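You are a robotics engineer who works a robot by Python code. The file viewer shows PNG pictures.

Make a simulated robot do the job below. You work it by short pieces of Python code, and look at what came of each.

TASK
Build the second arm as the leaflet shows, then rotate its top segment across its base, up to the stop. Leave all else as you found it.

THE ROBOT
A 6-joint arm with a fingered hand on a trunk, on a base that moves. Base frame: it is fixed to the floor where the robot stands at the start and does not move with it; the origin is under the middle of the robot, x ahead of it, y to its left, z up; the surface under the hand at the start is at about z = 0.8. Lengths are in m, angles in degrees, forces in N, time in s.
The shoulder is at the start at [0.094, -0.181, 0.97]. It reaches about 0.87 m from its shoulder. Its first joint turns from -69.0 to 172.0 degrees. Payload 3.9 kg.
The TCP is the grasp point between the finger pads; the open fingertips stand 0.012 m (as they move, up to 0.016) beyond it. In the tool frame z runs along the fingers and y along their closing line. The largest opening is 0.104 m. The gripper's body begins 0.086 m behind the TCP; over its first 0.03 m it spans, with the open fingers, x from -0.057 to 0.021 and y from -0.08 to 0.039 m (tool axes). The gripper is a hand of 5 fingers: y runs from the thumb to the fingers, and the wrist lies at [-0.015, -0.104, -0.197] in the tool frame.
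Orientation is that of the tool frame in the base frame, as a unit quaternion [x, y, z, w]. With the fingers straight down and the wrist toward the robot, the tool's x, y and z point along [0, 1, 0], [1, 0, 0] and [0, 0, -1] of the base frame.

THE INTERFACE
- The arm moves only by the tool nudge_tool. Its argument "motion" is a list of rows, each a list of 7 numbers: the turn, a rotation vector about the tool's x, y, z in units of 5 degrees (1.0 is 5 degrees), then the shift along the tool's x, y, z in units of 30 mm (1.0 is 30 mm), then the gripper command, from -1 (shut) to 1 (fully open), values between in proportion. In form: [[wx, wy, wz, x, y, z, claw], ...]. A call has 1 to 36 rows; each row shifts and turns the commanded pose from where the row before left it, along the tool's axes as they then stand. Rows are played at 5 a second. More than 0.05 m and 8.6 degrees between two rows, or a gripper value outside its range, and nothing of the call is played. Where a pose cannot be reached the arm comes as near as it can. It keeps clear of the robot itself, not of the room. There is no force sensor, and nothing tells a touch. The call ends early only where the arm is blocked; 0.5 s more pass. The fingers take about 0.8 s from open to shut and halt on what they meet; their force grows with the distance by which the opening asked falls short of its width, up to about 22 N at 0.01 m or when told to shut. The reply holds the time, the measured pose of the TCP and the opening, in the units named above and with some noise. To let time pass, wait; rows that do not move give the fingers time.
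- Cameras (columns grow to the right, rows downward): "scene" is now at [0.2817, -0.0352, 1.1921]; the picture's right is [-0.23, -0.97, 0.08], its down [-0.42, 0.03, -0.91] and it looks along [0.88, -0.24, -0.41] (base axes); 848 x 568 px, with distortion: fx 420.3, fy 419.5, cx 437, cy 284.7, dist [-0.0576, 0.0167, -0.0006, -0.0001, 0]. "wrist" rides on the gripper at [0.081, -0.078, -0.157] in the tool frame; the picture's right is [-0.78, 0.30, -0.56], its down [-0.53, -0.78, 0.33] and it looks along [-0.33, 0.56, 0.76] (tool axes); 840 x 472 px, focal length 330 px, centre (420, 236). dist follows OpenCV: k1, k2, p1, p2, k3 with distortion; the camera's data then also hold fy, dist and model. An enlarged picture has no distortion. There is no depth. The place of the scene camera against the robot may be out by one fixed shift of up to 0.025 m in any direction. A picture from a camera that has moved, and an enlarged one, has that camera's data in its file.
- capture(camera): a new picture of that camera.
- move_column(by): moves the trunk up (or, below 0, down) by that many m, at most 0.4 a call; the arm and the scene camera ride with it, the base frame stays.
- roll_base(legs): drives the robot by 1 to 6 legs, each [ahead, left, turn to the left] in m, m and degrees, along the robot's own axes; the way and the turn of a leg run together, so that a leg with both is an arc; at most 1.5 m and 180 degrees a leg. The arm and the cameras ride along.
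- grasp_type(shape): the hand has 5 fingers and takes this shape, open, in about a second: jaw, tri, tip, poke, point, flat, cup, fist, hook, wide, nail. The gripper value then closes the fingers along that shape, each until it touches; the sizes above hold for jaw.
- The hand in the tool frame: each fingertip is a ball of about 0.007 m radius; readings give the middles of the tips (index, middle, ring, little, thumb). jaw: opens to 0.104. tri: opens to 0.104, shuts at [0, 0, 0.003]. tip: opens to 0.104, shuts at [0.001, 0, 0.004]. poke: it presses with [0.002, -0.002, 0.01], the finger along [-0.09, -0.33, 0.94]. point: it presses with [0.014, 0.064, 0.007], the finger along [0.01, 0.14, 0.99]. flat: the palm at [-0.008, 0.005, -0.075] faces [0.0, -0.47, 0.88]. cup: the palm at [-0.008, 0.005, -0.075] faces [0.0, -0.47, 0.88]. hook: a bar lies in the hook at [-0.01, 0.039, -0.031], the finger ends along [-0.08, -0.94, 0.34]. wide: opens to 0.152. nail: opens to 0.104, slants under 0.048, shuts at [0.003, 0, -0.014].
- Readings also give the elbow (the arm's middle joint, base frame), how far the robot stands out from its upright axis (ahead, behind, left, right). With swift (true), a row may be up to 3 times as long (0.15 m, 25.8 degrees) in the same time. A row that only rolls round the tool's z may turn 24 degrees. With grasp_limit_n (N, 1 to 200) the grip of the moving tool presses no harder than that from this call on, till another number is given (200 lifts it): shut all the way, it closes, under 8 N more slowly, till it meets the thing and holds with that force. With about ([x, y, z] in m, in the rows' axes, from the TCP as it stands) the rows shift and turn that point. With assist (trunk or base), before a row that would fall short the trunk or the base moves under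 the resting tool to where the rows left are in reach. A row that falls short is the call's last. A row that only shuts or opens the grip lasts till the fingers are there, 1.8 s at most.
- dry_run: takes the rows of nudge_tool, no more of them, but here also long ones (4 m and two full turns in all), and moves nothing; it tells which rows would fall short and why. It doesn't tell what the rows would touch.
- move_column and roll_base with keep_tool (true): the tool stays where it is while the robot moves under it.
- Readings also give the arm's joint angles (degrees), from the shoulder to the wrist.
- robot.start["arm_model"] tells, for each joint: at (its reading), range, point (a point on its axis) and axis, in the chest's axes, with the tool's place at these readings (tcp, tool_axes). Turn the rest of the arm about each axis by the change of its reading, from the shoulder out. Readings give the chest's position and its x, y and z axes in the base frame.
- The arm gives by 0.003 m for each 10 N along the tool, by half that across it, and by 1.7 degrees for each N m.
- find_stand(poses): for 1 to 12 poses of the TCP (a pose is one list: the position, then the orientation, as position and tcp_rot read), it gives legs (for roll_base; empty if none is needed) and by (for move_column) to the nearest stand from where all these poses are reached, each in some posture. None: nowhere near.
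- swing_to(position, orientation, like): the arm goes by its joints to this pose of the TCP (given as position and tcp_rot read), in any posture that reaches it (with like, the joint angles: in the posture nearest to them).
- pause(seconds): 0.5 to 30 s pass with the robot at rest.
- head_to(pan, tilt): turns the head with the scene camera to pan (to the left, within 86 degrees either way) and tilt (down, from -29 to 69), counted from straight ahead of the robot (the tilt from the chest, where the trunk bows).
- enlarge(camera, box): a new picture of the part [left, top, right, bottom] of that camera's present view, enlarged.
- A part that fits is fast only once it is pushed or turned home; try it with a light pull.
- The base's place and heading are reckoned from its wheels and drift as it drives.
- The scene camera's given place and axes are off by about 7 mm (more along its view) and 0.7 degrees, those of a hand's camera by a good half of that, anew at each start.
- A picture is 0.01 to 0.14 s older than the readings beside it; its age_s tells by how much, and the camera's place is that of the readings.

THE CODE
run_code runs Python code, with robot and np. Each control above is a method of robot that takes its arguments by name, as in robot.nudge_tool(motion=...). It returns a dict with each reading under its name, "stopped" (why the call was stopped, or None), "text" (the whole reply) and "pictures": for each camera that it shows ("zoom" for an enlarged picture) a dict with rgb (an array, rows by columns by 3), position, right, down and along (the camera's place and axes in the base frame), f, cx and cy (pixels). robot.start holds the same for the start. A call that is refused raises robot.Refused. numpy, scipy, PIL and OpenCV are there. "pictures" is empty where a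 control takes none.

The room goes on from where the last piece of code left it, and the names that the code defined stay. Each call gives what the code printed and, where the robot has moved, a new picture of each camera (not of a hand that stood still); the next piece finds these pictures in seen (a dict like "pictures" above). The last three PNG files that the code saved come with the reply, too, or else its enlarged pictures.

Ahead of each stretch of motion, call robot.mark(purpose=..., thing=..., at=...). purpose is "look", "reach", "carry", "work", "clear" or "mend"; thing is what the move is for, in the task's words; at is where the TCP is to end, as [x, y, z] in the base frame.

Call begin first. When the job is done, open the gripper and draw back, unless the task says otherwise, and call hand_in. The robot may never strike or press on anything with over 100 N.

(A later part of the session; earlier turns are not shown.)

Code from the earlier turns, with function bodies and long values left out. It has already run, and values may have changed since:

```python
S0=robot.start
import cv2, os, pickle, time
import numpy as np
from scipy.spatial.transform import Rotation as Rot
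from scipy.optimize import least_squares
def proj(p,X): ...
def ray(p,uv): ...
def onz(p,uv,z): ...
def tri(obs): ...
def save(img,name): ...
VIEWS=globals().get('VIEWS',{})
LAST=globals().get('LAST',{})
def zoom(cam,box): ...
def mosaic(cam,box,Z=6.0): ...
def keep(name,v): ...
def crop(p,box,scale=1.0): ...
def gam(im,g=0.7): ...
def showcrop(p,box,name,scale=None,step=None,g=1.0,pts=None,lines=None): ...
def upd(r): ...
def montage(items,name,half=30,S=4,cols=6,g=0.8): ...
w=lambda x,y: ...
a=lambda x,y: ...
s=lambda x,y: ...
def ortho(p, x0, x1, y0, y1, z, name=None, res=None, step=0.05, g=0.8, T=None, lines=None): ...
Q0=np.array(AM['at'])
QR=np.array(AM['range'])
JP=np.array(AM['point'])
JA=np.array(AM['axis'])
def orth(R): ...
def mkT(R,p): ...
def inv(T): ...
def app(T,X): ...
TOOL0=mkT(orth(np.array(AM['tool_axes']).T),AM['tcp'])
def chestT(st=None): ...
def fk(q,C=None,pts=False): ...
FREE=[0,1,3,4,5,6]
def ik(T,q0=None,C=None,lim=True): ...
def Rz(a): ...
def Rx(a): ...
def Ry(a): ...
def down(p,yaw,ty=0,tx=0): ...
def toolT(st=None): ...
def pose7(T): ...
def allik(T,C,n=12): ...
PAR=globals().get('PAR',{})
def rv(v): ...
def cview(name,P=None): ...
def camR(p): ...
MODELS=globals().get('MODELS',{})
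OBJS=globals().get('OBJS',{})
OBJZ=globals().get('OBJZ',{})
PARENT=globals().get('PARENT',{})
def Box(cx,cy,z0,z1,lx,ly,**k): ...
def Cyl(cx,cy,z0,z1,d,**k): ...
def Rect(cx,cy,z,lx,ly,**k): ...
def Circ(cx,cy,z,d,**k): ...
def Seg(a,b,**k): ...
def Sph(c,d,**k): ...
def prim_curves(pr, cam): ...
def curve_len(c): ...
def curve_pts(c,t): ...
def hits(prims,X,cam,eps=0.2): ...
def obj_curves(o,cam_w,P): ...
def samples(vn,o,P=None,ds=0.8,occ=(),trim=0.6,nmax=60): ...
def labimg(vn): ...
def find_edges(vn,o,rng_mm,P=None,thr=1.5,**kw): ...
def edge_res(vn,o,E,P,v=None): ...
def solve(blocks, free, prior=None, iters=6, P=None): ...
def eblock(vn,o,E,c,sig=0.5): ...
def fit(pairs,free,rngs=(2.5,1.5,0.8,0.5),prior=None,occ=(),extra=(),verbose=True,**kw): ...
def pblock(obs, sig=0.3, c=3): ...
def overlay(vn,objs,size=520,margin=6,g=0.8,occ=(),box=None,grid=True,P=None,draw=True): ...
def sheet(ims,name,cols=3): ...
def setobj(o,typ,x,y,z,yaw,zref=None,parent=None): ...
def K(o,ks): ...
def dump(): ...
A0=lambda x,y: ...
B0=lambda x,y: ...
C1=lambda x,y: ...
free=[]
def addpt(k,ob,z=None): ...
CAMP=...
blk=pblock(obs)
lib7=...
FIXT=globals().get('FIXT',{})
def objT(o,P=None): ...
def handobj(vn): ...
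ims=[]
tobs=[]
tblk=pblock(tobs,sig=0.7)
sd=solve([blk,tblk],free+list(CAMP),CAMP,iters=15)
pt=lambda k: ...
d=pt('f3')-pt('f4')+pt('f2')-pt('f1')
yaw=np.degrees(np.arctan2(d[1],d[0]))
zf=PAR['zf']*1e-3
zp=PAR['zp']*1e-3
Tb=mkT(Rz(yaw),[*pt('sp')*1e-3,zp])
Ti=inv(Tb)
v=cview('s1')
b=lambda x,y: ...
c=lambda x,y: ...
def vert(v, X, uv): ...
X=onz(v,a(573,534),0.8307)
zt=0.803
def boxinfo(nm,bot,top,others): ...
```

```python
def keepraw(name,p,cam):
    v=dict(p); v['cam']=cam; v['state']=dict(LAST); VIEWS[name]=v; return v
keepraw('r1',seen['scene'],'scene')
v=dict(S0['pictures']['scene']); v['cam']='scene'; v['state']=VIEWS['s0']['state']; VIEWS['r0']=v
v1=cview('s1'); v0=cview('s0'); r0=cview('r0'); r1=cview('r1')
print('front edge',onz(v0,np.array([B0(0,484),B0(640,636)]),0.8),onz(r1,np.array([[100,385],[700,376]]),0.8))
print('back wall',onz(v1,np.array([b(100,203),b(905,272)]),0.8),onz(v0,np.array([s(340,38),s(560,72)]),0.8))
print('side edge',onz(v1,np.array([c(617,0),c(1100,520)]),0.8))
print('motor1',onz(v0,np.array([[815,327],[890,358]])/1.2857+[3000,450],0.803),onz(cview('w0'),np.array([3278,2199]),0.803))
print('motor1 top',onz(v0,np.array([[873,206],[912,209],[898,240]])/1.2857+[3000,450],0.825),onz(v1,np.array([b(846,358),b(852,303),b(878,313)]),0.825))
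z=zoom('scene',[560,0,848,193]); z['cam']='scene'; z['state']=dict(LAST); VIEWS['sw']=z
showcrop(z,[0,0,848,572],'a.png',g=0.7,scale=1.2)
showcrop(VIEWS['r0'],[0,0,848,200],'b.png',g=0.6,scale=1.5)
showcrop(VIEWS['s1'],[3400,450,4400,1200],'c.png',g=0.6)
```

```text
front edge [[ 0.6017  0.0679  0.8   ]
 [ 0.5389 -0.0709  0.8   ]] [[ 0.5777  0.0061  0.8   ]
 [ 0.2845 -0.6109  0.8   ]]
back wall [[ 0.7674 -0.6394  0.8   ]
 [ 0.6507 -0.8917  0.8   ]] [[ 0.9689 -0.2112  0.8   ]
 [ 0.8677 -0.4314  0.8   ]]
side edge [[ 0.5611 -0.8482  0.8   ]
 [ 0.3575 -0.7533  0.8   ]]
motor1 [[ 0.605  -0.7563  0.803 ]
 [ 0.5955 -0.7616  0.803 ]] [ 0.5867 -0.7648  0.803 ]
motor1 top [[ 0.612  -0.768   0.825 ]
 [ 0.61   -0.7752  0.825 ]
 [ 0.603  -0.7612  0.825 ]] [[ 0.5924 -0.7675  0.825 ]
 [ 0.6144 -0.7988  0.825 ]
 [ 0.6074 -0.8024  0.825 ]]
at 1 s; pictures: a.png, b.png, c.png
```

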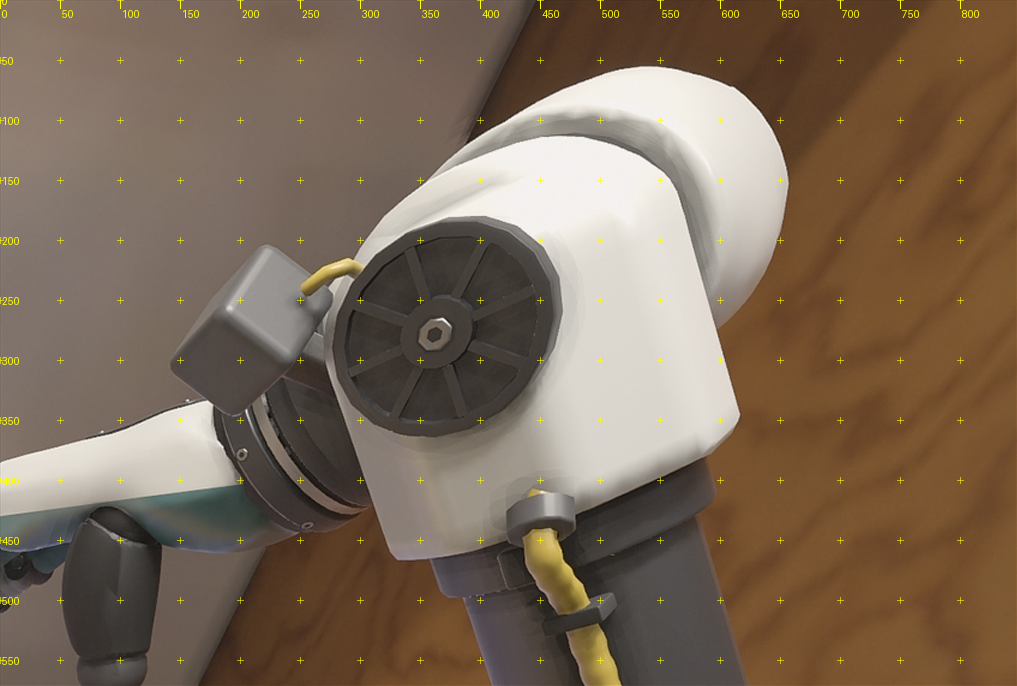

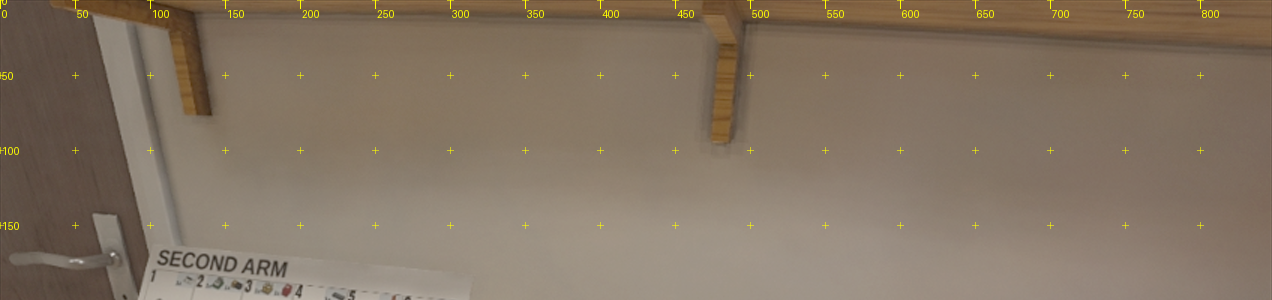

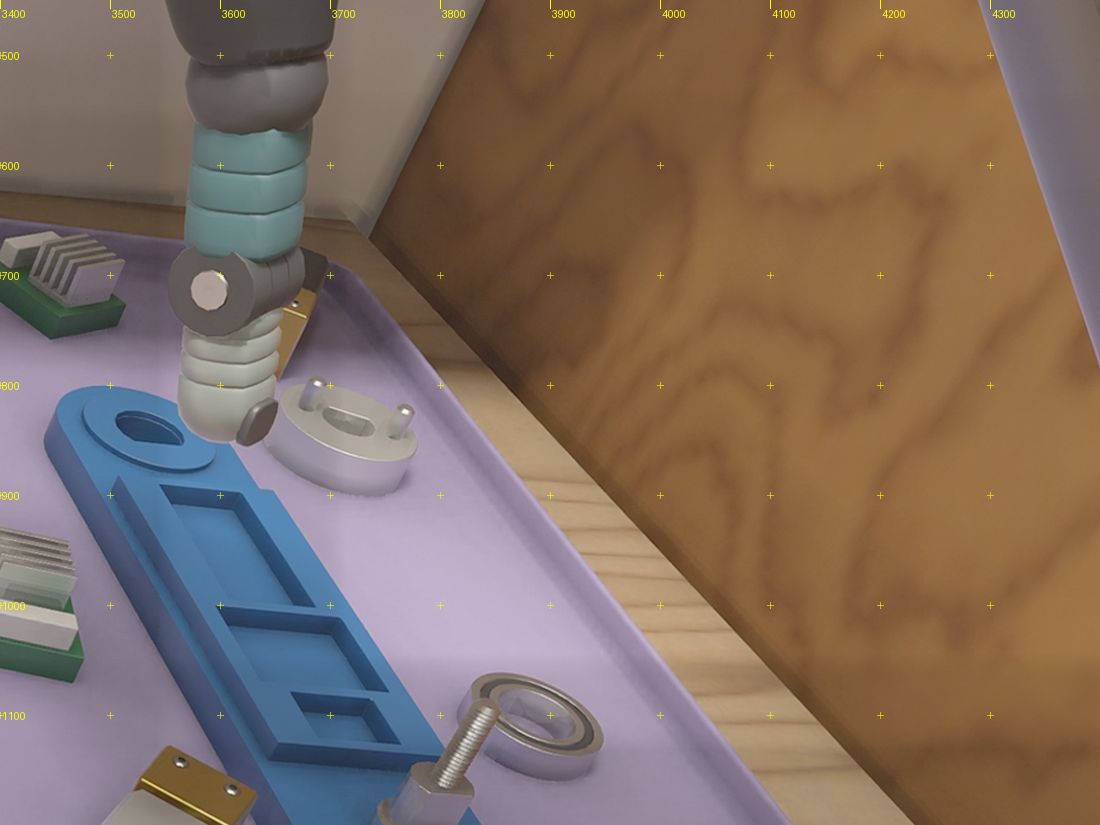

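```python
TA=-25.06; UU=np.array([np.cos(np.radians(TA)),np.sin(np.radians(TA)),0]); WW=np.array([-UU[1],UU[0],0])
def onplane(v,uv,n,d):
    r_=ray(v,np.array(uv,float)); o=v['position']; return o+r_*((d-o@n)/(r_@n))
uw=lambda X:np.array([X@UU,X@WW,X[2]])
for nm,uv in (('brk1 bottom',(483,95)),('brk1 inner',(485,29)),('shelf',(560,17)),('shelf',(840,33)),('brk0',(132,77)),('shelf0',(130,7))):
    print(nm,uw(onplane(r0,uv,UU,0.968)))
X=onplane(r0,(132,77),UU,0.96); print('brk0 tip',uw(onplane(r0,(36,4),WW,X@WW)))
print('corner',uw(onplane(v1,(3737,668),UU,0.97)),uw(onplane(v1,(3840,450),UU,0.97)))
print('leaflet',uw(onz(r0,np.array([281,371.]),0.8)),uw(onz(r0,np.array([332,318.]),0.8)),uw(onz(r0,np.array([62,330.]),0.8)))
T,J=fk(LAST['joint angles'],pts=True); W_=app(toolT(),[-0.015,-0.104,-0.197]); print(W_, proj(cview('sw'),W_), (W_-r1['position'])@r1['along'], VIEWS['sw']['f'])
```

```text
brk1 bottom [0.968  0.1621 1.2096]
brk1 inner [0.968  0.1684 1.3012]
shelf [0.968  0.0621 1.321 ]
shelf [ 0.968  -0.3027  1.3197]
brk0 [0.968  0.8204 1.2093]
shelf0 [0.968  0.7966 1.3227]
brk0 tip [0.8184 0.8122 1.2979]
corner [ 0.97   -0.5441  0.7909] [ 0.97   -0.5422  0.8757]
leaflet [0.7313 0.4053 0.8   ] [0.9132 0.4044 0.8   ] [0.721  0.8217 0.8   ]
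[ 0.4129 -0.5104  1.1346] [481.3483 212.6423] 0.3550383831523601 1156.6
at 1 s; pictures: none, as the robot has not moved
```

```python
lib8=r'''
TA=-25.06; UU=np.array([np.cos(np.radians(TA)),np.sin(np.radians(TA)),0]); WW=np.array([-UU[1],UU[0],0])
JN=JA/np.maximum(np.linalg.norm(JA,axis=1,keepdims=True),1e-9)
_A=np.zeros((3,3)); _b=np.zeros(3)
for i in (4,5,6):
    M=np.eye(3)-np.outer(JN[i],JN[i]); _A+=M; _b+=M@JP[i]
WC0=np.linalg.solve(_A,_b); WCT=app(inv(TOOL0),WC0)
def rots(a,ang):
    return Rot.from_rotvec(np.radians(ang)[:,None]*a).as_matrix()
def vik(Ts):
    # Ts: N x4x4 tool poses in the chest frame -> q (N,7) on the present branch, reach error, elbow, wrist
    Ts=np.asarray(Ts); N=len(Ts); W=Ts[:,:3,:3]@WCT+Ts[:,:3,3]
    q=np.tile([60.,20,0,70,0,0,0],(N,1))
    for it in range(40):
        R=np.tile(np.eye(3),(N,1,1)); t=np.zeros((N,3)); ax=[]; pp=[]
        for i in (0,1,3):
            ax.append(R@JN[i]); pp.append(R@JP[i]+t); Ri=rots(JN[i],q[:,i]-Q0[i])
            t=t+np.einsum('nij,nj->ni',R,JP[i]-Ri@JP[i]); R=R@Ri
        X=R@WC0+t; e=W-X
        J=np.stack([np.cross(a,X-p) for a,p in zip(ax,pp)],2)
        if it==39 or np.abs(e).max()<1e-6: break
        dq=np.linalg.solve(J.transpose(0,2,1)@J+2e-5*np.eye(3),np.einsum('nji,nj->ni',J,e)[...,None])[...,0]
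        dq*=np.minimum(1,0.4/np.maximum(np.abs(dq).max(1,keepdims=True),1e-12))
        q[:,[0,1,3]]+=np.degrees(dq); q[:,3]=np.clip(q[:,3],2,170)
    D=R.transpose(0,2,1)@Ts[:,:3,:3]@TOOL0[:3,:3].T
    a5,a6,a7=JN[4],JN[5],JN[6]; d7=D@a7
    q[:,5]=-np.degrees(np.arccos(np.clip(d7@a5,-1,1)))+(Q0[5]+np.degrees(np.arccos(a5@a7)))
    R6=rots(a6,q[:,5]-Q0[5]); m=R6@a7
    pe=lambda v,a:v-np.outer(v@a,a)
    sa=lambda u,v,a:np.degrees(np.arctan2(np.cross(u,v)@a,(u*v).sum(1)))
    q5=sa(pe(m,a5),pe(d7,a5),a5); q[:,4]=(Q0[4]+q5+180)%360-180
    R7=(rots(a5,q5)@R6).transpose(0,2,1)@D
    q[:,6]=(Q0[6]+sa(np.tile(a6,(N,1)),R7@a6,a7)+180)%360-180
    return q,np.linalg.norm(e,axis=1),pp[2],W
def margins(Tw,C):
    q,e,E,W=vik(inv(C)@np.asarray(Tw)); E=app(C,E); W=app(C,W)
    jm=np.minimum(q-QR[:,0],QR[:,1]-q); jm[:,2]=99; jm[:,3]=np.minimum(jm[:,3],q[:,3]-12)
    m=jm.min(1)-e*1000
    wall=np.minimum.reduce([E@WW+0.543-0.06,W@WW+0.543-0.06,0.968-W@UU-0.06,np.where(E@UU>0.44,E[:,2]-0.8-0.06,1)])
    return q,m,wall,E,W
'''
open('lib8.py','w').write(lib8); exec(lib8)
print(WCT, vik([inv(chestT())@toolT()])[0])
hubxy=app(Tb,[0,0.152,0]); TB=mkT(Rz(yaw),[hubxy[0],hubxy[1],0.810])
B_=lambda X,Y,Z:app(TB,np.array([X,Y,Z])*1e-3)
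poses={'drvN':down((0.53,-0.588,0.82),49),'mot1':down((0.603,-0.778,0.82),25,ty=-35),'red1':down((0.68,-0.618,0.82),-52.7),'caps':down((0.595,-0.588,0.822),-17.5),
'grey':down((0.534,-0.48,0.82),60),'pin1':down((0.775,-0.458,0.86),-25),'link':down((0.5,-0.645,0.815),-118),'washer':down((0.66,-0.655,0.812),-25),'nutL':down((0.53,-0.315,0.815),0),
'drvF':down((0.642,-0.725,0.82),-89,ty=10),'mot2':down((0.455,-0.545,0.82),15),'red2':down((0.379,-0.595,0.82),-93),'black':down((0.682,-0.54,0.82),79),'bear':down((0.45,-0.685,0.812),-40),'hub':down((0.551,-0.743,0.815),-120),
'arm':down((0.64,-0.41,0.815),-120),'bush':down((0.635,-0.631,0.82),-25),'nutR':down((0.355,-0.645,0.815),-40),
'Pdrv':down(B_(98,0,26),65),'Pmot1':down(B_(56,0,26),-25,ty=-35),'Pcaps':down(B_(152,0,28),-25),'Ppin2':down(B_(-33,-110,50),0),'Plink':down(B_(0,-80,52),-115),'Pnut':down(B_(0,0,72),0),'PdrvF':down(B_(0,-98,68),-25,ty=10),
'Pmot2':down(B_(0,-56,68),-115),'Pred2':down(B_(0,-124,68),-115),'Pblack':down(B_(0,-85,70),65),'Phub':down(B_(0,-162,70),91),'Parm':down(B_(70,-162,80),-25),'Pbush':down(B_(160,-162,90),-25),'PnutR':down(B_(0,-162,90),30)}
print('wrist for mot1',uw(app(poses['mot1'],WCT)))
Tw=np.array(list(poses.values())); names=list(poses)
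res=[]
for ub in (0.05,0.1,0.15,0.19):
  for wb in (-0.05,0,0.05,0.1,0.15):
    for hd in (-10,0,10,20,30):
      for dz in (0.05,0.1,0.15,0.2,0.25,0.3):
        C=mkT(Rz(hd),ub*UU+wb*WW)@mkT(np.eye(3),[0,0,dz])@chestT()
        q,m,wall,E,W=margins(Tw,C)
        sc=np.minimum(np.minimum(m,wall*500),6)
        res.append((np.maximum(sc,-10).sum(),ub,wb,hd,dz,{n:(int(m[i]),round(wall[i],3)) for i,n in enumerate(names) if sc[i]<4}))
res.sort(key=lambda r:-r[0])
for r_ in res[:14]: print(r_)
```

```text
(-58, np.float64(0.085)), 'mot2': (-81, np.float64(0.122)), 'red2': (-40, np.float64(0.154)), 'black': (-104, np.float64(0.049)), 'bear': (-43, np.float64(0.096)), 'hub': (-95, np.float64(0.07)), 'nutR': (-106, np.float64(0.092)), 'Plink': (-21, np.float64(0.226)), 'Pmot2': (-33, np.float64(0.202)), 'Pred2': (-3, np.float64(0.27)), 'Parm': (1, np.float64(0.433))})
(np.float64(-8.437840406567762), 0.05, 0, 20, 0.3, {'mot1': (-166, np.float64(0.027)), 'caps': (1, np.float64(0.19)), 'grey': (-50, np.float64(0.165)), 'drvF': (-57, np.float64(0.085)), 'mot2': (-123, np.float64(0.122)), 'red2': (-101, np.float64(0.152)), 'black': (-119, np.float64(0.049)), 'bear': (-72, np.float64(0.096)), 'hub': (-100, np.float64(0.07)), 'bush': (-4, np.float64(0.176)), 'nutR': (-141, np.float64(0.092)), 'Plink': (-35, np.float64(0.226)), 'Pmot2': (-51, np.float64(0.202)), 'Pred2': (-3, np.float64(0.27))})
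(np.float64(-9.88984226648752), 0.05, 0.1, 10, 0.3, {'drvN': (-38, np.float64(0.072)), 'mot1': (-122, np.float64(0.027)), 'red1': (-55, np.float64(0.121)), 'caps': (0, np.float64(0.203)), 'washer': (-54, np.float64(0.143)), 'drvF': (-86, np.float64(0.085)), 'mot2': (-96, np.float64(0.122)), 'red2': (-53, np.float64(0.201)), 'black': (-131, np.float64(0.049)), 'hub': (-125, np.float64(0.07)), 'nutR': (-89, np.float64(0.092)), 'Plink': (1, np.float64(0.226)), 'Pmot2': (-12, np.float64(0.202)), 'Pred2': (-9, np.float64(0.27))})
(np.float64(-15.755163255192027), 0.1, -0.05, 20, 0.3, {'drvN': (-84, np.float64(0.072)), 'mot1': (-14, np.float64(0.027)), 'caps': (-34, np.float64(0.118)), 'grey': (-61, np.float64(0.112)), 'mot2': (-135, np.float64(0.084)), 'red2': (-96, np.float64(0.097)), 'black': (-36, np.float64(0.049)), 'bear': (-111, np.float64(0.091)), 'arm': (-4, np.float64(0.13)), 'nutR': (-137, np.float64(0.071)), 'Plink': (-28, np.float64(0.226)), 'Pmot2': (-43, np.float64(0.202)), 'Pred2': (-2, np.float64(0.27)), 'Parm': (-3, np.float64(0.433))})
(np.float64(-17.816430595699224), 0.1, 0.05, 10, 0.3, {'mot1': (-130, np.float64(0.027)), 'grey': (-22, np.float64(0.162)), 'drvF': (-41, np.float64(0.085)), 'mot2': (-112, np.float64(0.122)), 'red2': (-80, np.float64(0.147)), 'black': (-52, np.float64(0.049)), 'bear': (-64, np.float64(0.096)), 'hub': (-72, np.float64(0.07)), 'arm': (0, np.float64(0.13)), 'nutR': (-133, np.float64(0.092)), 'Ppin2': (-1, np.float64(0.377)), 'Plink': (-1, np.float64(0.226)), 'PdrvF': (0, np.float64(0.369)), 'Pred2': (-10, np.float64(0.27)), 'Parm': (-10, np.float64(0.433)), 'PnutR': (1, np.float64(0.398))})
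(np.float64(-21.650279430879593), 0.05, -0.05, 10, 0.3, {'mot1': (-3, np.float64(0.027)), 'drvF': (-17, np.float64(0.085)), 'mot2': (-50, np.float64(0.052)), 'red2': (-3, np.float64(0.061)), 'black': (-61, np.float64(0.049)), 'bear': (-19, np.float64(0.062)), 'hub': (-48, np.float64(0.07)), 'nutR': (-91, np.float64(0.041)), 'Pmot1': (-52, np.float64(0.271)), 'Ppin2': (0, np.float64(0.377)), 'Plink': (-91, np.float64(0.226)), 'PdrvF': (1, np.float64(0.369)), 'Pmot2': (-106, np.float64(0.202)), 'Pred2': (-67, np.float64(0.27)), 'Parm': (-6, np.float64(0.433)), 'Pbush': (0, np.float64(0.433)), 'PnutR': (0, np.float64(0.398))})
(np.float64(-21.807620884369165), 0.05, 0.1, 0, 0.3, {'drvN': (-42, np.float64(0.072)), 'mot1': (-102, np.float64(0.027)), 'red1': (-14, np.float64(0.121)), 'washer': (-29, np.float64(0.143)), 'drvF': (-92, np.float64(0.085)), 'mot2': (-6, np.float64(0.122)), 'black': (-145, np.float64(0.049)), 'hub': (-129, np.float64(0.07)), 'nutR': (-49, np.float64(0.092)), 'Ppin2': (-1, np.float64(0.377)), 'Plink': (-23, np.float64(0.226)), 'PdrvF': (0, np.float64(0.369)), 'Pmot2': (-34, np.float64(0.202)), 'Pred2': (-1, np.float64(0.27)), 'Phub': (1, np.float64(0.287)), 'Parm': (-7, np.float64(0.433)), 'PnutR': (3, np.float64(0.398))})
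(np.float64(-22.392325564368463), 0.1, 0.1, 0, 0.3, {'mot1': (-79, np.float64(0.027)), 'drvF': (-31, np.float64(0.085)), 'mot2': (-50, np.float64(0.122)), 'red2': (-23, np.float64(0.158)), 'black': (-79, np.float64(0.049)), 'hub': (-68, np.float64(0.07)), 'nutR': (-89, np.float64(0.092)), 'Pmot1': (2, np.float64(0.271)), 'Ppin2': (-9, np.float64(0.377)), 'Plink': (0, np.float64(0.226)), 'PdrvF': (-8, np.float64(0.369)), 'Pmot2': (2, np.float64(0.202)), 'Pred2': (-7, np.float64(0.27)), 'Phub': (-1, np.float64(0.287)), 'Parm': (-19, np.float64(0.433)), 'Pbush': (-1, np.float64(0.433)), 'PnutR': (-7, np.float64(0.398))})
(np.float64(-23.02551901716664), 0.1, 0, 10, 0.3, {'drvN': (2, np.float64(0.072)), 'grey': (-3, np.float64(0.112)), 'mot2': (-102, np.float64(0.091)), 'red2': (-62, np.float64(0.102)), 'black': (-26, np.float64(0.049)), 'bear': (-65, np.float64(0.096)), 'hub': (-15, np.float64(0.07)), 'arm': (0, np.float64(0.13)), 'nutR': (-128, np.float64(0.08)), 'Ppin2': (-4, np.float64(0.377)), 'Plink': (-28, np.float64(0.226)), 'PdrvF': (-3, np.float64(0.369)), 'Pmot2': (-38, np.float64(0.202)), 'Pred2': (-2, np.float64(0.27)), 'Parm': (-14, np.float64(0.433)), 'Pbush': (-5, np.float64(0.433)), 'PnutR': (-4, np.float64(0.398))})
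(np.float64(-23.35858029601232), 0.05, -0.05, 30, 0.3, {'mot1': (-59, np.float64(0.027)), 'caps': (-66, np.float64(0.182)), 'grey': (-116, np.float64(0.165)), 'nutL': (-19, np.float64(0.277)), 'drvF': (-90, np.float64(0.085)), 'mot2': (-158, np.float64(0.122)), 'red2': (-142, np.float64(0.155)), 'black': (-85, np.float64(0.049)), 'bear': (-99, np.float64(0.096)), 'hub': (-166, np.float64(0.07)), 'nutR': (-155, np.float64(0.092)), 'Plink': (-46, np.float64(0.226)), 'Pmot2': (-57, np.float64(0.202)), 'Pred2': (0, np.float64(0.27))})
(np.float64(-28.88998574086111), 0.1, 0.1, 10, 0.3, {'mot1': (-91, np.float64(0.027)), 'grey': (-39, np.float64(0.165)), 'nutL': (-15, np.float64(0.257)), 'drvF': (-60, np.float64(0.085)), 'mot2': (-129, np.float64(0.122)), 'red2': (-95, np.float64(0.193)), 'black': (-83, np.float64(0.049)), 'bear': (-70, np.float64(0.096)), 'hub': (-105, np.float64(0.07)), 'arm': (2, np.float64(0.13)), 'nutR': (-115, np.float64(0.092)), 'Ppin2': (3, np.float64(0.377)), 'Plink': (-7, np.float64(0.192)), 'Pmot2': (-7, np.float64(0.202)), 'Pred2': (-13, np.float64(0.27)), 'Parm': (-2, np.float64(0.433)), 'Pbush': (2, np.float64(0.433))})
(np.float64(-29.03057938753896), 0.1, 0, 0, 0.3, {'mot2': (-37, np.float64(0.056)), 'black': (-47, np.float64(0.049)), 'bear': (3, np.float64(0.076)), 'hub': (-25, np.float64(0.07)), 'nutR': (-78, np.float64(0.049)), 'Pmot1': (-44, np.float64(0.271)), 'Ppin2': (-15, np.float64(0.377)), 'Plink': (-74, np.float64(0.226)), 'Pnut': (0, np.float64(0.267)), 'PdrvF': (-14, np.float64(0.369)), 'Pmot2': (-80, np.float64(0.202)), 'Pred2': (-41, np.float64(0.27)), 'Phub': (3, np.float64(0.287)), 'Parm': (-28, np.float64(0.433)), 'Pbush': (-22, np.float64(0.433)), 'PnutR': (-19, np.float64(0.398))})
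(np.float64(-29.950354987385182), 0.1, -0.05, 0, 0.3, {'mot2': (-42, np.float64(0.079)), 'black': (-40, np.float64(0.049)), 'hub': (-2, np.float64(0.07)), 'nutR': (-83, np.float64(0.079)), 'Pmot1': (-83, np.float64(0.271)), 'Ppin2': (-15, np.float64(0.377)), 'Plink': (-113, np.float64(0.226)), 'Pnut': (-2, np.float64(0.267)), 'PdrvF': (-15, np.float64(0.369)), 'Pmot2': (-120, np.float64(0.202)), 'Pred2': (-90, np.float64(0.27)), 'Pblack': (2, np.float64(0.26)), 'Phub': (0, np.float64(0.287)), 'Parm': (-28, np.float64(0.433)), 'Pbush': (-27, np.float64(0.433)), 'PnutR': (-21, np.float64(0.398))})
(np.float64(-31.831787200009217), 0.05, 0, 10, 0.3, {'drvN': (-12, np.float64(0.072)), 'mot1': (-37, np.float64(0.027)), 'drvF': (-34, np.float64(0.085)), 'mot2': (-68, np.float64(0.098)), 'red2': (-31, np.float64(0.109)), 'black': (-80, np.float64(0.049)), 'bear': (-68, np.float64(0.096)), 'hub': (-69, np.float64(0.07)), 'nutR': (-106, np.float64(0.088)), 'Pmot1': (-15, np.float64(0.271)), 'Ppin2': (2, np.float64(0.377)), 'Plink': (-58, np.float64(0.226)), 'Pmot2': (-68, np.float64(0.202)), 'Pred2': (-28, np.float64(0.27)), 'Parm': (-3, np.float64(0.433))})
at 1 s; pictures: none, as the robot has not moved
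```

```python
lib9=r'''
_A=np.zeros((3,3)); _b=np.zeros(3)
for i in (0,1):
    M=np.eye(3)-np.outer(JN[i],JN[i]); _A+=M; _b+=M@JP[i]
SH0=np.linalg.solve(_A,_b)
_q4=np.linspace(0,175,1751); _V=rots(JN[3],_q4-Q0[3])@(WC0-JP[3])+JP[3]-SH0; _L=np.linalg.norm(_V,axis=1); _i0=_L.argmax()
def wrap(a): return (a+180)%360-180
def vik(Ts,flip=False,alt=False):
    Ts=np.asarray(Ts); N=len(Ts); W=Ts[:,:3,:3]@WCT+Ts[:,:3,3]; d=W-SH0; L=np.linalg.norm(d,axis=1)
    q=np.zeros((N,7)); q[:,3]=np.interp(-L,-_L[_i0:],_q4[_i0:]); err=np.maximum(L-_L[_i0],0)
    R4=rots(JN[3],q[:,3]-Q0[3]); v=R4@(WC0-JP[3])+JP[3]-SH0
    a1,a2=JN[0],JN[1]; va=v@a2; vp=v-np.outer(va,a2); A=vp@a1; B=np.cross(a2,vp)@a1; c=d@a1-va*(a2@a1); H=np.hypot(A,B)
    err+=np.maximum(np.abs(c)-H,0); ac=np.arccos(np.clip(c/H,-1,1))
    t2=np.degrees(np.arctan2(B,A)+(ac if alt else -ac)); q[:,1]=wrap(Q0[1]+t2); R2=rots(a2,t2); m=np.einsum('nij,nj->ni',R2,v)
    pe=lambda v,a:v-np.outer(v@a,a)
    sa=lambda u,v,a:np.degrees(np.arctan2(np.cross(u,v)@a,(u*v).sum(1)))
    t1=sa(pe(m,a1),pe(d,a1),a1); q[:,0]=wrap(Q0[0]+t1); R12=rots(a1,t1)@R2; R=R12@R4
    E=R12@(JP[3]-SH0)+SH0
    D=R.transpose(0,2,1)@Ts[:,:3,:3]@TOOL0[:3,:3].T
    a5,a6,a7=JN[4],JN[5],JN[6]; d7=D@a7
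    q[:,5]=(1 if flip else -1)*np.degrees(np.arccos(np.clip(d7@a5,-1,1)))+(Q0[5]+np.degrees(np.arccos(a5@a7)))
    R6=rots(a6,q[:,5]-Q0[5]); m=R6@a7
    q5=sa(pe(m,a5),pe(d7,a5),a5); q[:,4]=wrap(Q0[4]+q5)
    R7=(rots(a5,q5)@R6).transpose(0,2,1)@D
    q[:,6]=wrap(Q0[6]+sa(np.tile(a6,(N,1)),R7@a6,a7))
    return q,err,E,W,np.degrees(ac)
def margins(Tw,C=None,flip=False,alt=False):
    C=chestT() if C is None else C
    q,e,E,W,ac=vik(inv(C)@np.asarray(Tw),flip,alt); E=app(C,E); W=app(C,W)
    jm=np.minimum(q-QR[:,0],QR[:,1]-q); jm[:,2]=ac-5; jm[:,3]=np.minimum(jm[:,3],q[:,3]-15)
    m=jm.min(1)-e*1000
    wall=np.minimum.reduce([E@WW+0.543-0.06,W@WW+0.543-0.06,0.968-W@UU-0.06,np.where(E@UU>0.44,E[:,2]-0.8-0.06,1)])
    return q,m,wall,E,W
'''
open('lib9.py','w').write(lib9); exec(lib9)
print(WCT,SH0,_L[_i0],_q4[_i0]); print(vik([inv(chestT())@toolT()])[0],vik([inv(chestT())@toolT()],alt=True)[0])
for dz in (0.1,0.2,0.3):
    C=mkT(np.eye(3),[0,0,dz])@chestT(); print('dz',dz,'rows x .9..0.3, cols y +0.2..-0.9; digit = number of 30-degree headings reached in -120..90')
    for x in np.arange(0.9,0.29,-0.1):
        row=''
        for y in np.arange(0.2,-0.91,-0.05):
            q,m,wall,E,W=margins([down((x,y,0.83),a_) for a_ in range(-120,91,30)],C); row+=str((m>2).sum())
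        print('%.1f'%x,row)
```

```text
[ 0.0149 -0.1107 -0.1925] [ 0.0369 -0.1773  0.0011] 0.6411361136801768 16.3
[[ 60.843   71.7354   0.     104.509   73.5514 -99.3293  14.0127]] [[ 31.2123 104.9778   0.     104.509   98.0461 -62.432   15.8593]]
dz 0.1 rows x .9..0.3, cols y +0.2..-0.9; digit = number of 30-degree headings reached in -120..90
0.9 00000000000000000000000
0.8 00012343333320000000000
0.7 00122336667664432000000
0.6 00000001544445675420000
0.5 00000000234332223454200
0.4 00000001100000000012220
0.3 00000000000000000000101
dz 0.2 rows x .9..0.3, cols y +0.2..-0.9; digit = number of 30-degree headings reached in -120..90
0.9 00000000000000000000000
0.8 00001222333100000000000
0.7 00123366676654430000000
0.6 00011225567778755320000
0.5 00000023566664556643000
0.4 00000001221011122332300
0.3 00000000000000000112120
dz 0.3 rows x .9..0.3, cols y +0.2..-0.9; digit = number of 30-degree headings reached in -120..90
0.9 00000000000000000000000
0.8 00000000000000000000000
0.7 00112445555444200000000
0.6 00012358888886553200000
0.5 00001234777777876441000
0.4 00000133577765455454100
0.3 00000111232122222233310
at 1 s; pictures: none, as the robot has not moved
```

```python
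lib10=r'''
_vik0=vik if '_vik0' not in globals() else _vik0
def vfk(q):
    N=len(q); R=np.tile(np.eye(3),(N,1,1)); t=np.zeros((N,3)); ax=[]; pp=[]
    for i in FREE:
        ax.append(R@JN[i]); pp.append(R@JP[i]+t); Ri=rots(JN[i],q[:,i]-Q0[i])
        t=t+np.einsum('nij,nj->ni',R,JP[i]-Ri@JP[i]); R=R@Ri
    return R@TOOL0[:3,:3],R@TOOL0[:3,3]+t,ax,pp
def vik6(Ts,flip=False,alt=False,q0=None):
    Ts=np.asarray(Ts)
    if q0 is None:
        q=_vik0(Ts,flip,alt)[0]; q[:,3]=np.maximum(q[:,3],35)
    else: q=np.array(q0,float)
    for it in range(25):
        R,p,ax,pp=vfk(q)
        e=np.concatenate([Ts[:,:3,3]-p,0.2*Rot.from_matrix(Ts[:,:3,:3]@R.transpose(0,2,1)).as_rotvec()],1)
        J=np.stack([np.concatenate([np.cross(a,p-c),0.2*a],1) for a,c in zip(ax,pp)],2)
        if it==24 or np.abs(e).max()<1e-5: break
        dq=np.linalg.solve(J.transpose(0,2,1)@J+3e-5*np.eye(6),np.einsum('nji,nj->ni',J,e)[...,None])[...,0]
        dq*=np.minimum(1,0.3/np.maximum(np.abs(dq).max(1,keepdims=True),1e-12)); q[:,FREE]+=np.degrees(dq)
    sv=np.linalg.svd(J,compute_uv=False)[:,-1]
    return wrap(q),np.linalg.norm(e,axis=1),pp[2],pp[4],ax[4],sv
def margins(Tw,C=None,flip=False,alt=False,q0=None):
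    C=chestT() if C is None else C
    q,e,E,W,a6,sv=vik6(inv(C)@np.asarray(Tw),flip,alt,q0); E=app(C,E); W2=app(C,W-0.06*a6); W=app(C,W)
    jm=np.minimum(q-QR[:,0],QR[:,1]-q); jm[:,2]=(sv-0.012)*1000
    m=jm.min(1)-e*1000
    wall=np.minimum.reduce([E@WW+0.543-0.06,W@WW+0.543-0.06,W2@WW+0.543-0.055,0.968-W@UU-0.06,0.968-W2@UU-0.055,np.where(E@UU>0.44,E[:,2]-0.8-0.06,1)])
    return q,m,wall,E,W
'''
open('lib10.py','w').write(lib10); exec(lib10)
print(margins([fk(LAST['joint angles'])]), vik6([inv(chestT())@toolT()])[-1])
for dz in (0.1,0.2,0.3):
    C=mkT(np.eye(3),[0,0,dz])@chestT(); print('dz',dz)
    for x in np.arange(0.9,0.29,-0.1):
        ys=np.arange(0.2,-0.91,-0.05)
        q,m,wall,E,W=margins([down((x,y,0.83),a_) for y in ys for a_ in range(-120,91,30)],C)
        print('%.1f'%x,''.join(str(n) for n in (m>1).reshape(len(ys),-1).sum(1)))
C=mkT(np.eye(3),[0,0,0.2])@chestT()
q,m,wall,E,W=margins([down((0.6,-0.4,0.83),a_) for a_ in range(-180,180,30)],C); print(np.c_[np.arange(-180,180,30),q,m].round().astype(int))
```

```text
(array([[  62.0009,   71.2989,    0.    ,  105.3997,   73.3992, -100.8012,   14.6997]]), array([12.7571]), array([0.1153]), array([[ 0.189 , -0.4943,  0.9139]]), array([[ 0.4095, -0.5051,  1.1405]])) [0.0247]
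dz 0.1
0.9 00000000000000000000000
0.8 00002333332210000000000
0.7 00022347766655431000000
0.6 00000012555556665420000
0.5 00000000144322223443100
0.4 00000000110000010111210
0.3 00000000000000000000010
dz 0.2
0.9 00000000000000000000000
0.8 00000133222000000000000
0.7 00012367666655320000000
0.6 00001223667777764310000
0.5 00000012377776545653000
0.4 00000001234321211223300
0.3 00000000001000000100000
dz 0.3
0.9 00000000000000000000000
0.8 00000000000000000000000
0.7 00012355554443100000000
0.6 00012348888877544200000
0.5 00001234777788776530000
0.4 00000013477755565554100
0.3 00000012354321123213400
[[-180   93   12    0    4   -5 -114  165  -22]
 [-150   78    9    0   30  -20 -118  136   -3]
 [-120   64    8    0   56  -31 -114  104    1]
 [ -90   53    9    0   75  -31 -104   76   11]
 [ -60   45   13    0   89  -18  -94   52   21]
 [ -30   39   23    0   98    4  -86   30   29]
 [   0   36   34    0   99   32  -78    5   37]
 [  30   42   39    0   91   57  -80  -27   35]
 [  60   54   36    0   73   66  -96  -62   19]
 [  90   72   29    0   47   55 -113  -98    2]
 [ 120   94   22    0    8   27 -113 -141  -22]
 [ 150   96   17    0    1   10 -114 -169  -34]]
at 1 s; pictures: none, as the robot has not moved
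```

```python
robot.mark(purpose='reach',thing='driver board',at=[0.53,-0.588,0.82])
r=upd(robot.grasp_type(shape='tip'))
print(r['text'])
v=keep('s2',mosaic('scene',[490,70,700,260]))
showcrop(v,[0,0,v['rgb'].shape[1],v['rgb'].shape[0]],'a.png',g=0.7)
```

```text
t: 2.2
position: [0.5166, -0.4951, 0.9374]
tcp_rot: [0.707, 0.707, -0.001, -0.002]
width: 0.0979
shape: tip
fingertips: [[-0.0006, 0.0578, 0.0021], [-0.0094, -0.0041, -0.0429], [-0.0253, -0.0066, -0.0524], [-0.0364, -0.0084, -0.0547], [-0.0002, -0.0591, 0.0023]]
joint angles: [62.0, 71.3, 0.0, 105.4, 73.4, -100.8, 14.7]
elbow: [0.1904, -0.4967, 0.9121]
trunk travel left (down, up): [-0.1, 0.357]
robot x, y, heading: [-0.0021, -0.0001, 0.0]
stands out: [0.583, 0.284, 0.284, 0.569]
chest position: [0.0596, -0.0036, 0.9827]
chest axes: [[0.945, 0.0013, -0.3271], [0.0, 1.0, 0.0041], [0.3271, -0.0039, 0.945]]
head pan, tilt: [-36.0, 24.0]
at 6 s; pictures: scene, wrist, a.png
```

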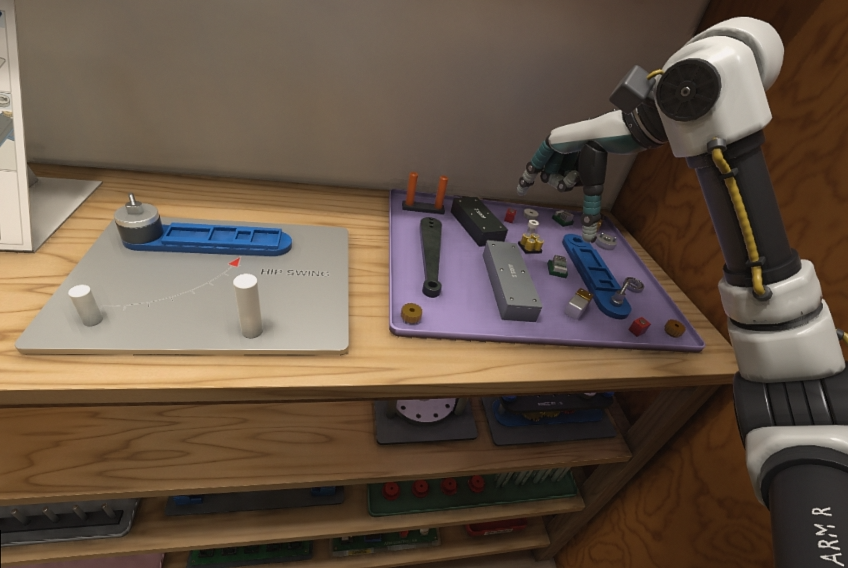

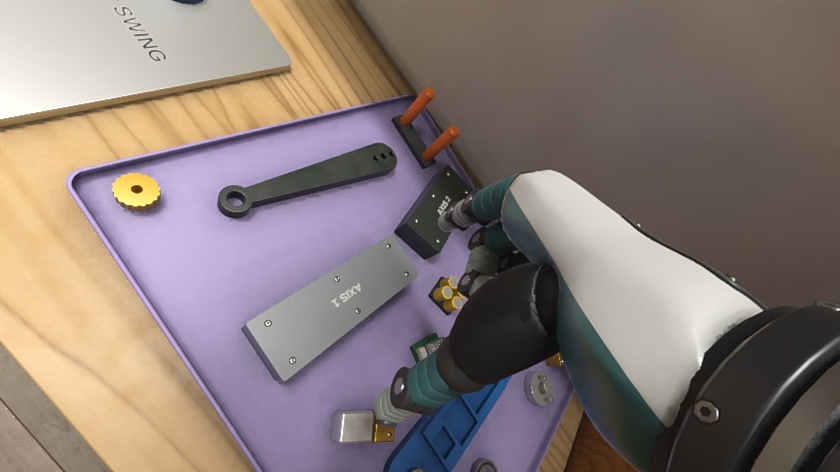

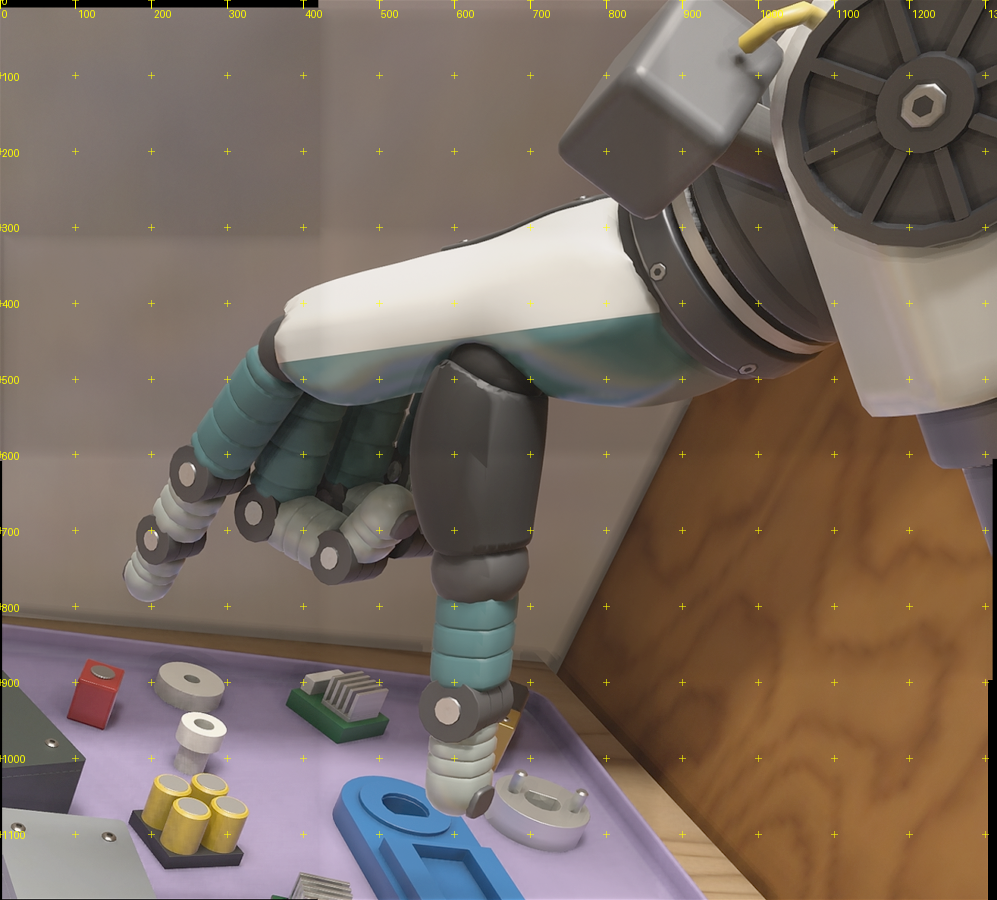

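```python
def opts(pk,pl,pairs,tilts=(0,)):
    return [(down(pk,a_,ty=t),down(pl,b_,ty=t),(a_,b_,t)) for a_,b_ in pairs for t in tilts]
anyp=lambda A,B:[(a_,b_) for a_ in A for b_ in B]
TASK={
'drvN':opts((0.53,-0.588,0.82),B_(98,0,26),[(49,65),(-131,-115)],(0,-15)),
'mot1':opts((0.603,-0.778,0.82),B_(56,0,26),[(25,-25),(-155,155)],(-35,)),
'caps':opts((0.595,-0.588,0.822),B_(152,0,28),[(-17.5,-25)]),
'red1':opts((0.68,-0.618,0.82),B_(124,0,26),[(-52.7,-25)]),
'grey':opts((0.534,-0.48,0.825),B_(100,0,32),[(60,-25),(-120,-25)],(0,-10)),
'pin1':opts((0.775,-0.458,0.86),B_(109,33,52),anyp((-25,-55),(-25,10))),
'pin2':opts((0.75,-0.503,0.86),B_(-33,-110,52),anyp((-25,-55),(-25,10,40))),
'link':opts((0.5,-0.645,0.815),B_(0,-80,52),[(-118,-115)]),
'washer':opts((0.66,-0.655,0.812),B_(0,0,60),anyp((-25,-55),(-25,10))),
'nutL':opts((0.53,-0.315,0.815),B_(0,0,70),anyp((-30,0,30),(-25,10))),
'drvF':opts((0.642,-0.725,0.82),B_(0,-98,68),[(-89,-25)],(0,8)),
'mot2':opts((0.455,-0.545,0.82),B_(0,-56,68),[(15,-115),(-165,65)],(0,8)),
'red2':opts((0.379,-0.595,0.82),B_(0,-124,68),[(-93,65),(-93,-115),(-3,-25)],(0,-15)),
'black':opts((0.682,-0.54,0.825),B_(0,-85,72),[(79,65),(-100.6,65),(-100.6,-115)],(0,-15)),
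'bear':opts((0.45,-0.685,0.812),B_(0,-162,60),anyp((-70,-40,-10),(45,65))),
'hub':opts((0.551,-0.743,0.815),B_(0,-162,68),[(-110,101),(-120,91),(-135,76),(-5,-154),(10,-139)],(0,-15)),
'arm':opts((0.64,-0.41,0.815),B_(70,-162,80),[(-120,-25),(60,155)]),
'bush':opts((0.635,-0.631,0.82),B_(160,-162,92),anyp((-25,-55),(-25,10,40))),
'nutR':opts((0.355,-0.645,0.815),B_(0,-162,92),anyp((-70,-40,-10),(0,30,60)))}
uniq={}; 
def uid(T):
    k=T.round(4).tobytes()
    if k not in uniq: uniq[k]=(len(uniq),T)
    return uniq[k][0]
TI={n:[(uid(a_),uid(b_),l) for a_,b_,l in o] for n,o in TASK.items()}
TW=np.array([t for i,t in uniq.values()]); print(len(TW))
ST=[(ub,wb,hd,dz) for ub in (0,0.06,0.12,0.18) for wb in np.arange(-0.2,0.56,0.05).round(2) for hd in (-45,-30,-15,0,15,30) for dz in (0.15,0.22,0.29)]
t0=time.time(); FE=[]
for ub,wb,hd,dz in ST:
    C=mkT(Rz(hd),ub*UU+wb*WW+[0,0,dz])@chestT(); q,m,wall,E,W=margins(TW,C); FE.append((m>2)&(wall>0.008))
FE=np.array(FE); print(time.time()-t0)
cnt=np.array([[any(f[a_] and f[b_] for a_,b_,l in o) for n,o in TI.items()] for f in FE])
for i in np.argsort(-cnt.sum(1))[:12]:
    print([float(x) for x in ST[i]],[n+':'+('' if any(FE[i][a_] for a_,b_,l in TI[n]) else 'pick')+('' if any(FE[i][b_] for a_,b_,l in TI[n]) else 'put') for n,c_ in zip(TI,cnt[i]) if not c_])
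print({n:int(c_) for n,c_ in zip(TI,cnt.sum(0))})
```

```text
112
53.25496220588684
[0.12, 0.15, 0.0, 0.29] ['mot1:pick', 'link:put', 'drvF:pickput', 'red2:pick', 'hub:pick', 'arm:put', 'nutR:pick']
[0.06, -0.1, 15.0, 0.29] ['mot1:put', 'link:put', 'drvF:put', 'mot2:pick', 'red2:pick', 'bear:pick', 'arm:put', 'nutR:pick']
[0.06, 0.05, 15.0, 0.29] ['mot1:pick', 'caps:pick', 'link:put', 'drvF:pick', 'mot2:pick', 'red2:pick', 'bear:pick', 'hub:pick', 'nutR:pick']
[0.06, 0.1, 0.0, 0.22] ['mot1:pick', 'link:put', 'drvF:pickput', 'mot2:pick', 'red2:pick', 'bear:pick', 'hub:pick', 'arm:put', 'nutR:pickput']
[0.06, -0.05, 15.0, 0.29] ['mot1:pickput', 'caps:pick', 'grey:pick', 'link:put', 'mot2:pick', 'red2:pick', 'bear:pick', 'arm:put', 'nutR:pick']
[0.06, -0.2, 30.0, 0.29] ['drvN:pick', 'mot1:pickput', 'caps:pick', 'grey:pick', 'link:pickput', 'red2:pick', 'bear:pick', 'arm:', 'nutR:pick']
[0.12, 0.2, 0.0, 0.29] ['mot1:pick', 'link:put', 'washer:pick', 'nutL:pick', 'drvF:pickput', 'red2:pick', 'hub:pick', 'arm:put', 'nutR:pick']
[0.0, -0.0, 15.0, 0.29] ['mot1:pickput', 'red1:pick', 'link:put', 'washer:pick', 'drvF:pick', 'mot2:pick', 'red2:pick', 'black:pick', 'hub:pick', 'nutR:pick']
[0.06, 0.1, 0.0, 0.29] ['mot1:pick', 'red1:pick', 'link:put', 'washer:pick', 'drvF:pickput', 'mot2:', 'red2:pick', 'hub:pick', 'arm:put', 'nutR:pick']
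[0.12, -0.0, 15.0, 0.29] ['caps:pick', 'grey:pick', 'link:pickput', 'drvF:put', 'mot2:pick', 'red2:pick', 'bear:pick', 'arm:put', 'bush:pick', 'nutR:pick']
[0.12, -0.05, 15.0, 0.29] ['drvN:', 'mot1:pick', 'caps:pick', 'grey:pick', 'link:pickput', 'drvF:put', 'red2:pick', 'bear:pick', 'arm:put', 'nutR:pickput']
[0.06, 0.15, 0.0, 0.29] ['mot1:pick', 'red1:pick', 'washer:pick', 'drvF:pickput', 'red2:pick', 'black:pick', 'hub:pick', 'arm:put', 'bush:pick', 'nutR:pick']
{'drvN': 98, 'mot1': 7, 'caps': 83, 'red1': 112, 'grey': 191, 'pin1': 257, 'pin2': 128, 'link': 1, 'washer': 62, 'nutL': 219, 'drvF': 21, 'mot2': 48, 'red2': 49, 'black': 142, 'bear': 24, 'hub': 44, 'arm': 60, 'bush': 61, 'nutR': 9}
at 6 s; pictures: none, as the robot has not moved
```

```python
def dp(STs,FEs,TI,start):
    S=np.array(STs,float); n=len(S)
    cost=lambda A,B:(np.abs(A-B).sum(-1)>1e-6)*1.0+2*np.hypot(A[...,0]-B[...,0],A[...,1]-B[...,1])+np.abs(A[...,2]-B[...,2])/90+4*np.abs(A[...,3]-B[...,3])
    M=cost(S[:,None],S[None]); V=cost(S,np.array(start)[None]); back=[]; INF=1e3
    pre=V.copy(); first=True
    for nme,o in TI.items():
        if first: arr=V; frm=np.arange(n); first=False
        else: X=V[:,None]+M; arr=X.min(0); frm=X.argmin(0)
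        best=np.full(n,1e9); info=[None]*n
        for a_,b_,l in o:
            X=(arr+INF*~FEs[:,a_])[:,None]+M+INF*~FEs[:,b_][None]+abs(l[2])*0.003; c_=X.min(0); j=X.argmin(0)
            for i in np.where(c_<best-1e-9)[0]: info[i]=(j[i],frm[j[i]],l)
            best=np.minimum(best,c_)
        V=best; back.append((nme,info))
    i=V.argmin(); tot=V[i]; out=[]
    for nme,info in back[::-1]:
        j,k,l=info[i]; out.append((nme,l,S[j].tolist(),S[i].tolist() if i!=j else '')); i=k
    return tot,out[::-1]
for dz in (0.15,0.22,0.29):
    ii=[i for i,s_ in enumerate(ST) if s_[3]==dz]
    tot,out=dp([ST[i] for i in ii],FE[ii],TI,(0,0,0,dz)); print(dz,tot)
    if dz>0.2:
        for o in out: print('  ',*o)
```

```text
0.15 19.32217186781038
0.22 12.554457547751035
   drvN (49, 65, 0) [0.06, -0.0, 0.0, 0.22] 
   mot1 (25, -25, -35) [0.06, -0.0, 0.0, 0.22] [0.06, 0.1, 0.0, 0.22]
   caps (-17.5, -25, 0) [0.06, 0.1, 0.0, 0.22] 
   red1 (-52.7, -25, 0) [0.06, 0.1, 0.0, 0.22] 
   grey (60, -25, 0) [0.06, 0.1, 0.0, 0.22] 
   pin1 (-25, -25, 0) [0.06, 0.1, 0.0, 0.22] 
   pin2 (-25, 40, 0) [0.06, 0.1, 0.0, 0.22] 
   link (-118, -115, 0) [0.06, 0.1, 0.0, 0.22] [0.0, 0.15, 0.0, 0.22]
   washer (-25, 10, 0) [0.12, 0.1, 0.0, 0.22] 
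   nutL (-30, 10, 0) [0.12, 0.1, 0.0, 0.22] 
   drvF (-89, -25, 8) [0.12, 0.1, 0.0, 0.22] [0.06, 0.2, 0.0, 0.22]
   mot2 (-165, 65, 0) [0.06, 0.2, -15.0, 0.22] 
   red2 (-93, 65, 0) [0.06, 0.2, -15.0, 0.22] [0.06, 0.2, 0.0, 0.22]
   black (-100.6, 65, 0) [0.06, 0.2, 0.0, 0.22] 
   bear (-70, 45, 0) [0.06, 0.2, 0.0, 0.22] 
   hub (-110, 101, 0) [0.12, 0.1, 0.0, 0.22] [0.06, 0.15, 15.0, 0.22]
   arm (-120, -25, 0) [0.06, 0.15, 15.0, 0.22] 
   bush (-55, -25, 0) [0.06, 0.15, 15.0, 0.22] [0.0, 0.25, -15.0, 0.22]
   nutR (-70, 30, 0) [0.0, 0.25, -15.0, 0.22] 
0.29 10.258047560714768
   drvN (49, 65, 0) [0.12, -0.0, 0.0, 0.29] 
   mot1 (25, -25, -35) [0.12, -0.0, 0.0, 0.29] [0.12, 0.15, 0.0, 0.29]
   caps (-17.5, -25, 0) [0.12, 0.15, 0.0, 0.29] 
   red1 (-52.7, -25, 0) [0.12, 0.15, 0.0, 0.29] [0.06, 0.15, 0.0, 0.29]
   grey (60, -25, 0) [0.06, 0.15, 0.0, 0.29] 
   pin1 (-25, -25, 0) [0.06, 0.15, 0.0, 0.29] 
   pin2 (-25, 40, 0) [0.06, 0.15, 0.0, 0.29] 
   link (-118, -115, 0) [0.06, 0.15, 0.0, 0.29] 
   washer (-25, -25, 0) [0.12, 0.05, 15.0, 0.29] 
   nutL (-30, -25, 0) [0.12, 0.05, 15.0, 0.29] 
   drvF (-89, -25, 0) [0.12, 0.05, 15.0, 0.29] [0.06, 0.15, 15.0, 0.29]
   mot2 (-165, 65, 0) [0.06, 0.15, 15.0, 0.29] 
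   red2 (-3, -25, 0) [0.06, 0.15, 15.0, 0.29] 
   black (-100.6, 65, 0) [0.06, 0.15, 15.0, 0.29] 
   bear (-10, 45, 0) [0.12, 0.05, 30.0, 0.29] 
   hub (-110, 101, 0) [0.12, 0.05, 30.0, 0.29] [0.0, -0.0, 30.0, 0.29]
   arm (-120, -25, 0) [0.0, -0.0, 30.0, 0.29] 
   bush (-55, -25, 0) [0.0, -0.0, 30.0, 0.29] 
   nutR (-40, 0, 0) [0.0, 0.1, 30.0, 0.29]
at 6 s; pictures: none, as the robot has not moved
```

```python
robot.mark(purpose='reach',thing='driver board',at=[0.53,-0.588,0.82])
r=upd(robot.move_column(by=0.28,keep_tool=True))
print(r['text'])
```

```text
t: 11.1
position: [0.5156, -0.496, 0.9378]
tcp_rot: [0.707, 0.707, -0.001, -0.002]
width: 0.0979
shape: tip
fingertips: [[-0.0006, 0.0578, 0.0021], [-0.0086, -0.0042, -0.0468], [-0.0252, -0.0073, -0.0542], [-0.0365, -0.0091, -0.061], [0.0006, -0.0598, 0.0018]]
joint angles: [19.8, 45.6, 0.0, 88.5, 45.9, -70.9, -1.2]
elbow: [0.1198, -0.4188, 1.0642]
trunk travel left (down, up): [-0.38, 0.077]
robot x, y, heading: [-0.0021, -0.0001, 0.0]
stands out: [0.583, 0.284, 0.284, 0.558]
chest position: [-0.0242, -0.0047, 1.2755]
chest axes: [[0.9998, 0.0001, -0.0184], [0.0, 1.0, 0.0038], [0.0184, -0.0038, 0.9998]]
head pan, tilt: [-36.0, 24.0]
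at 11 s; pictures: scene, wrist
```

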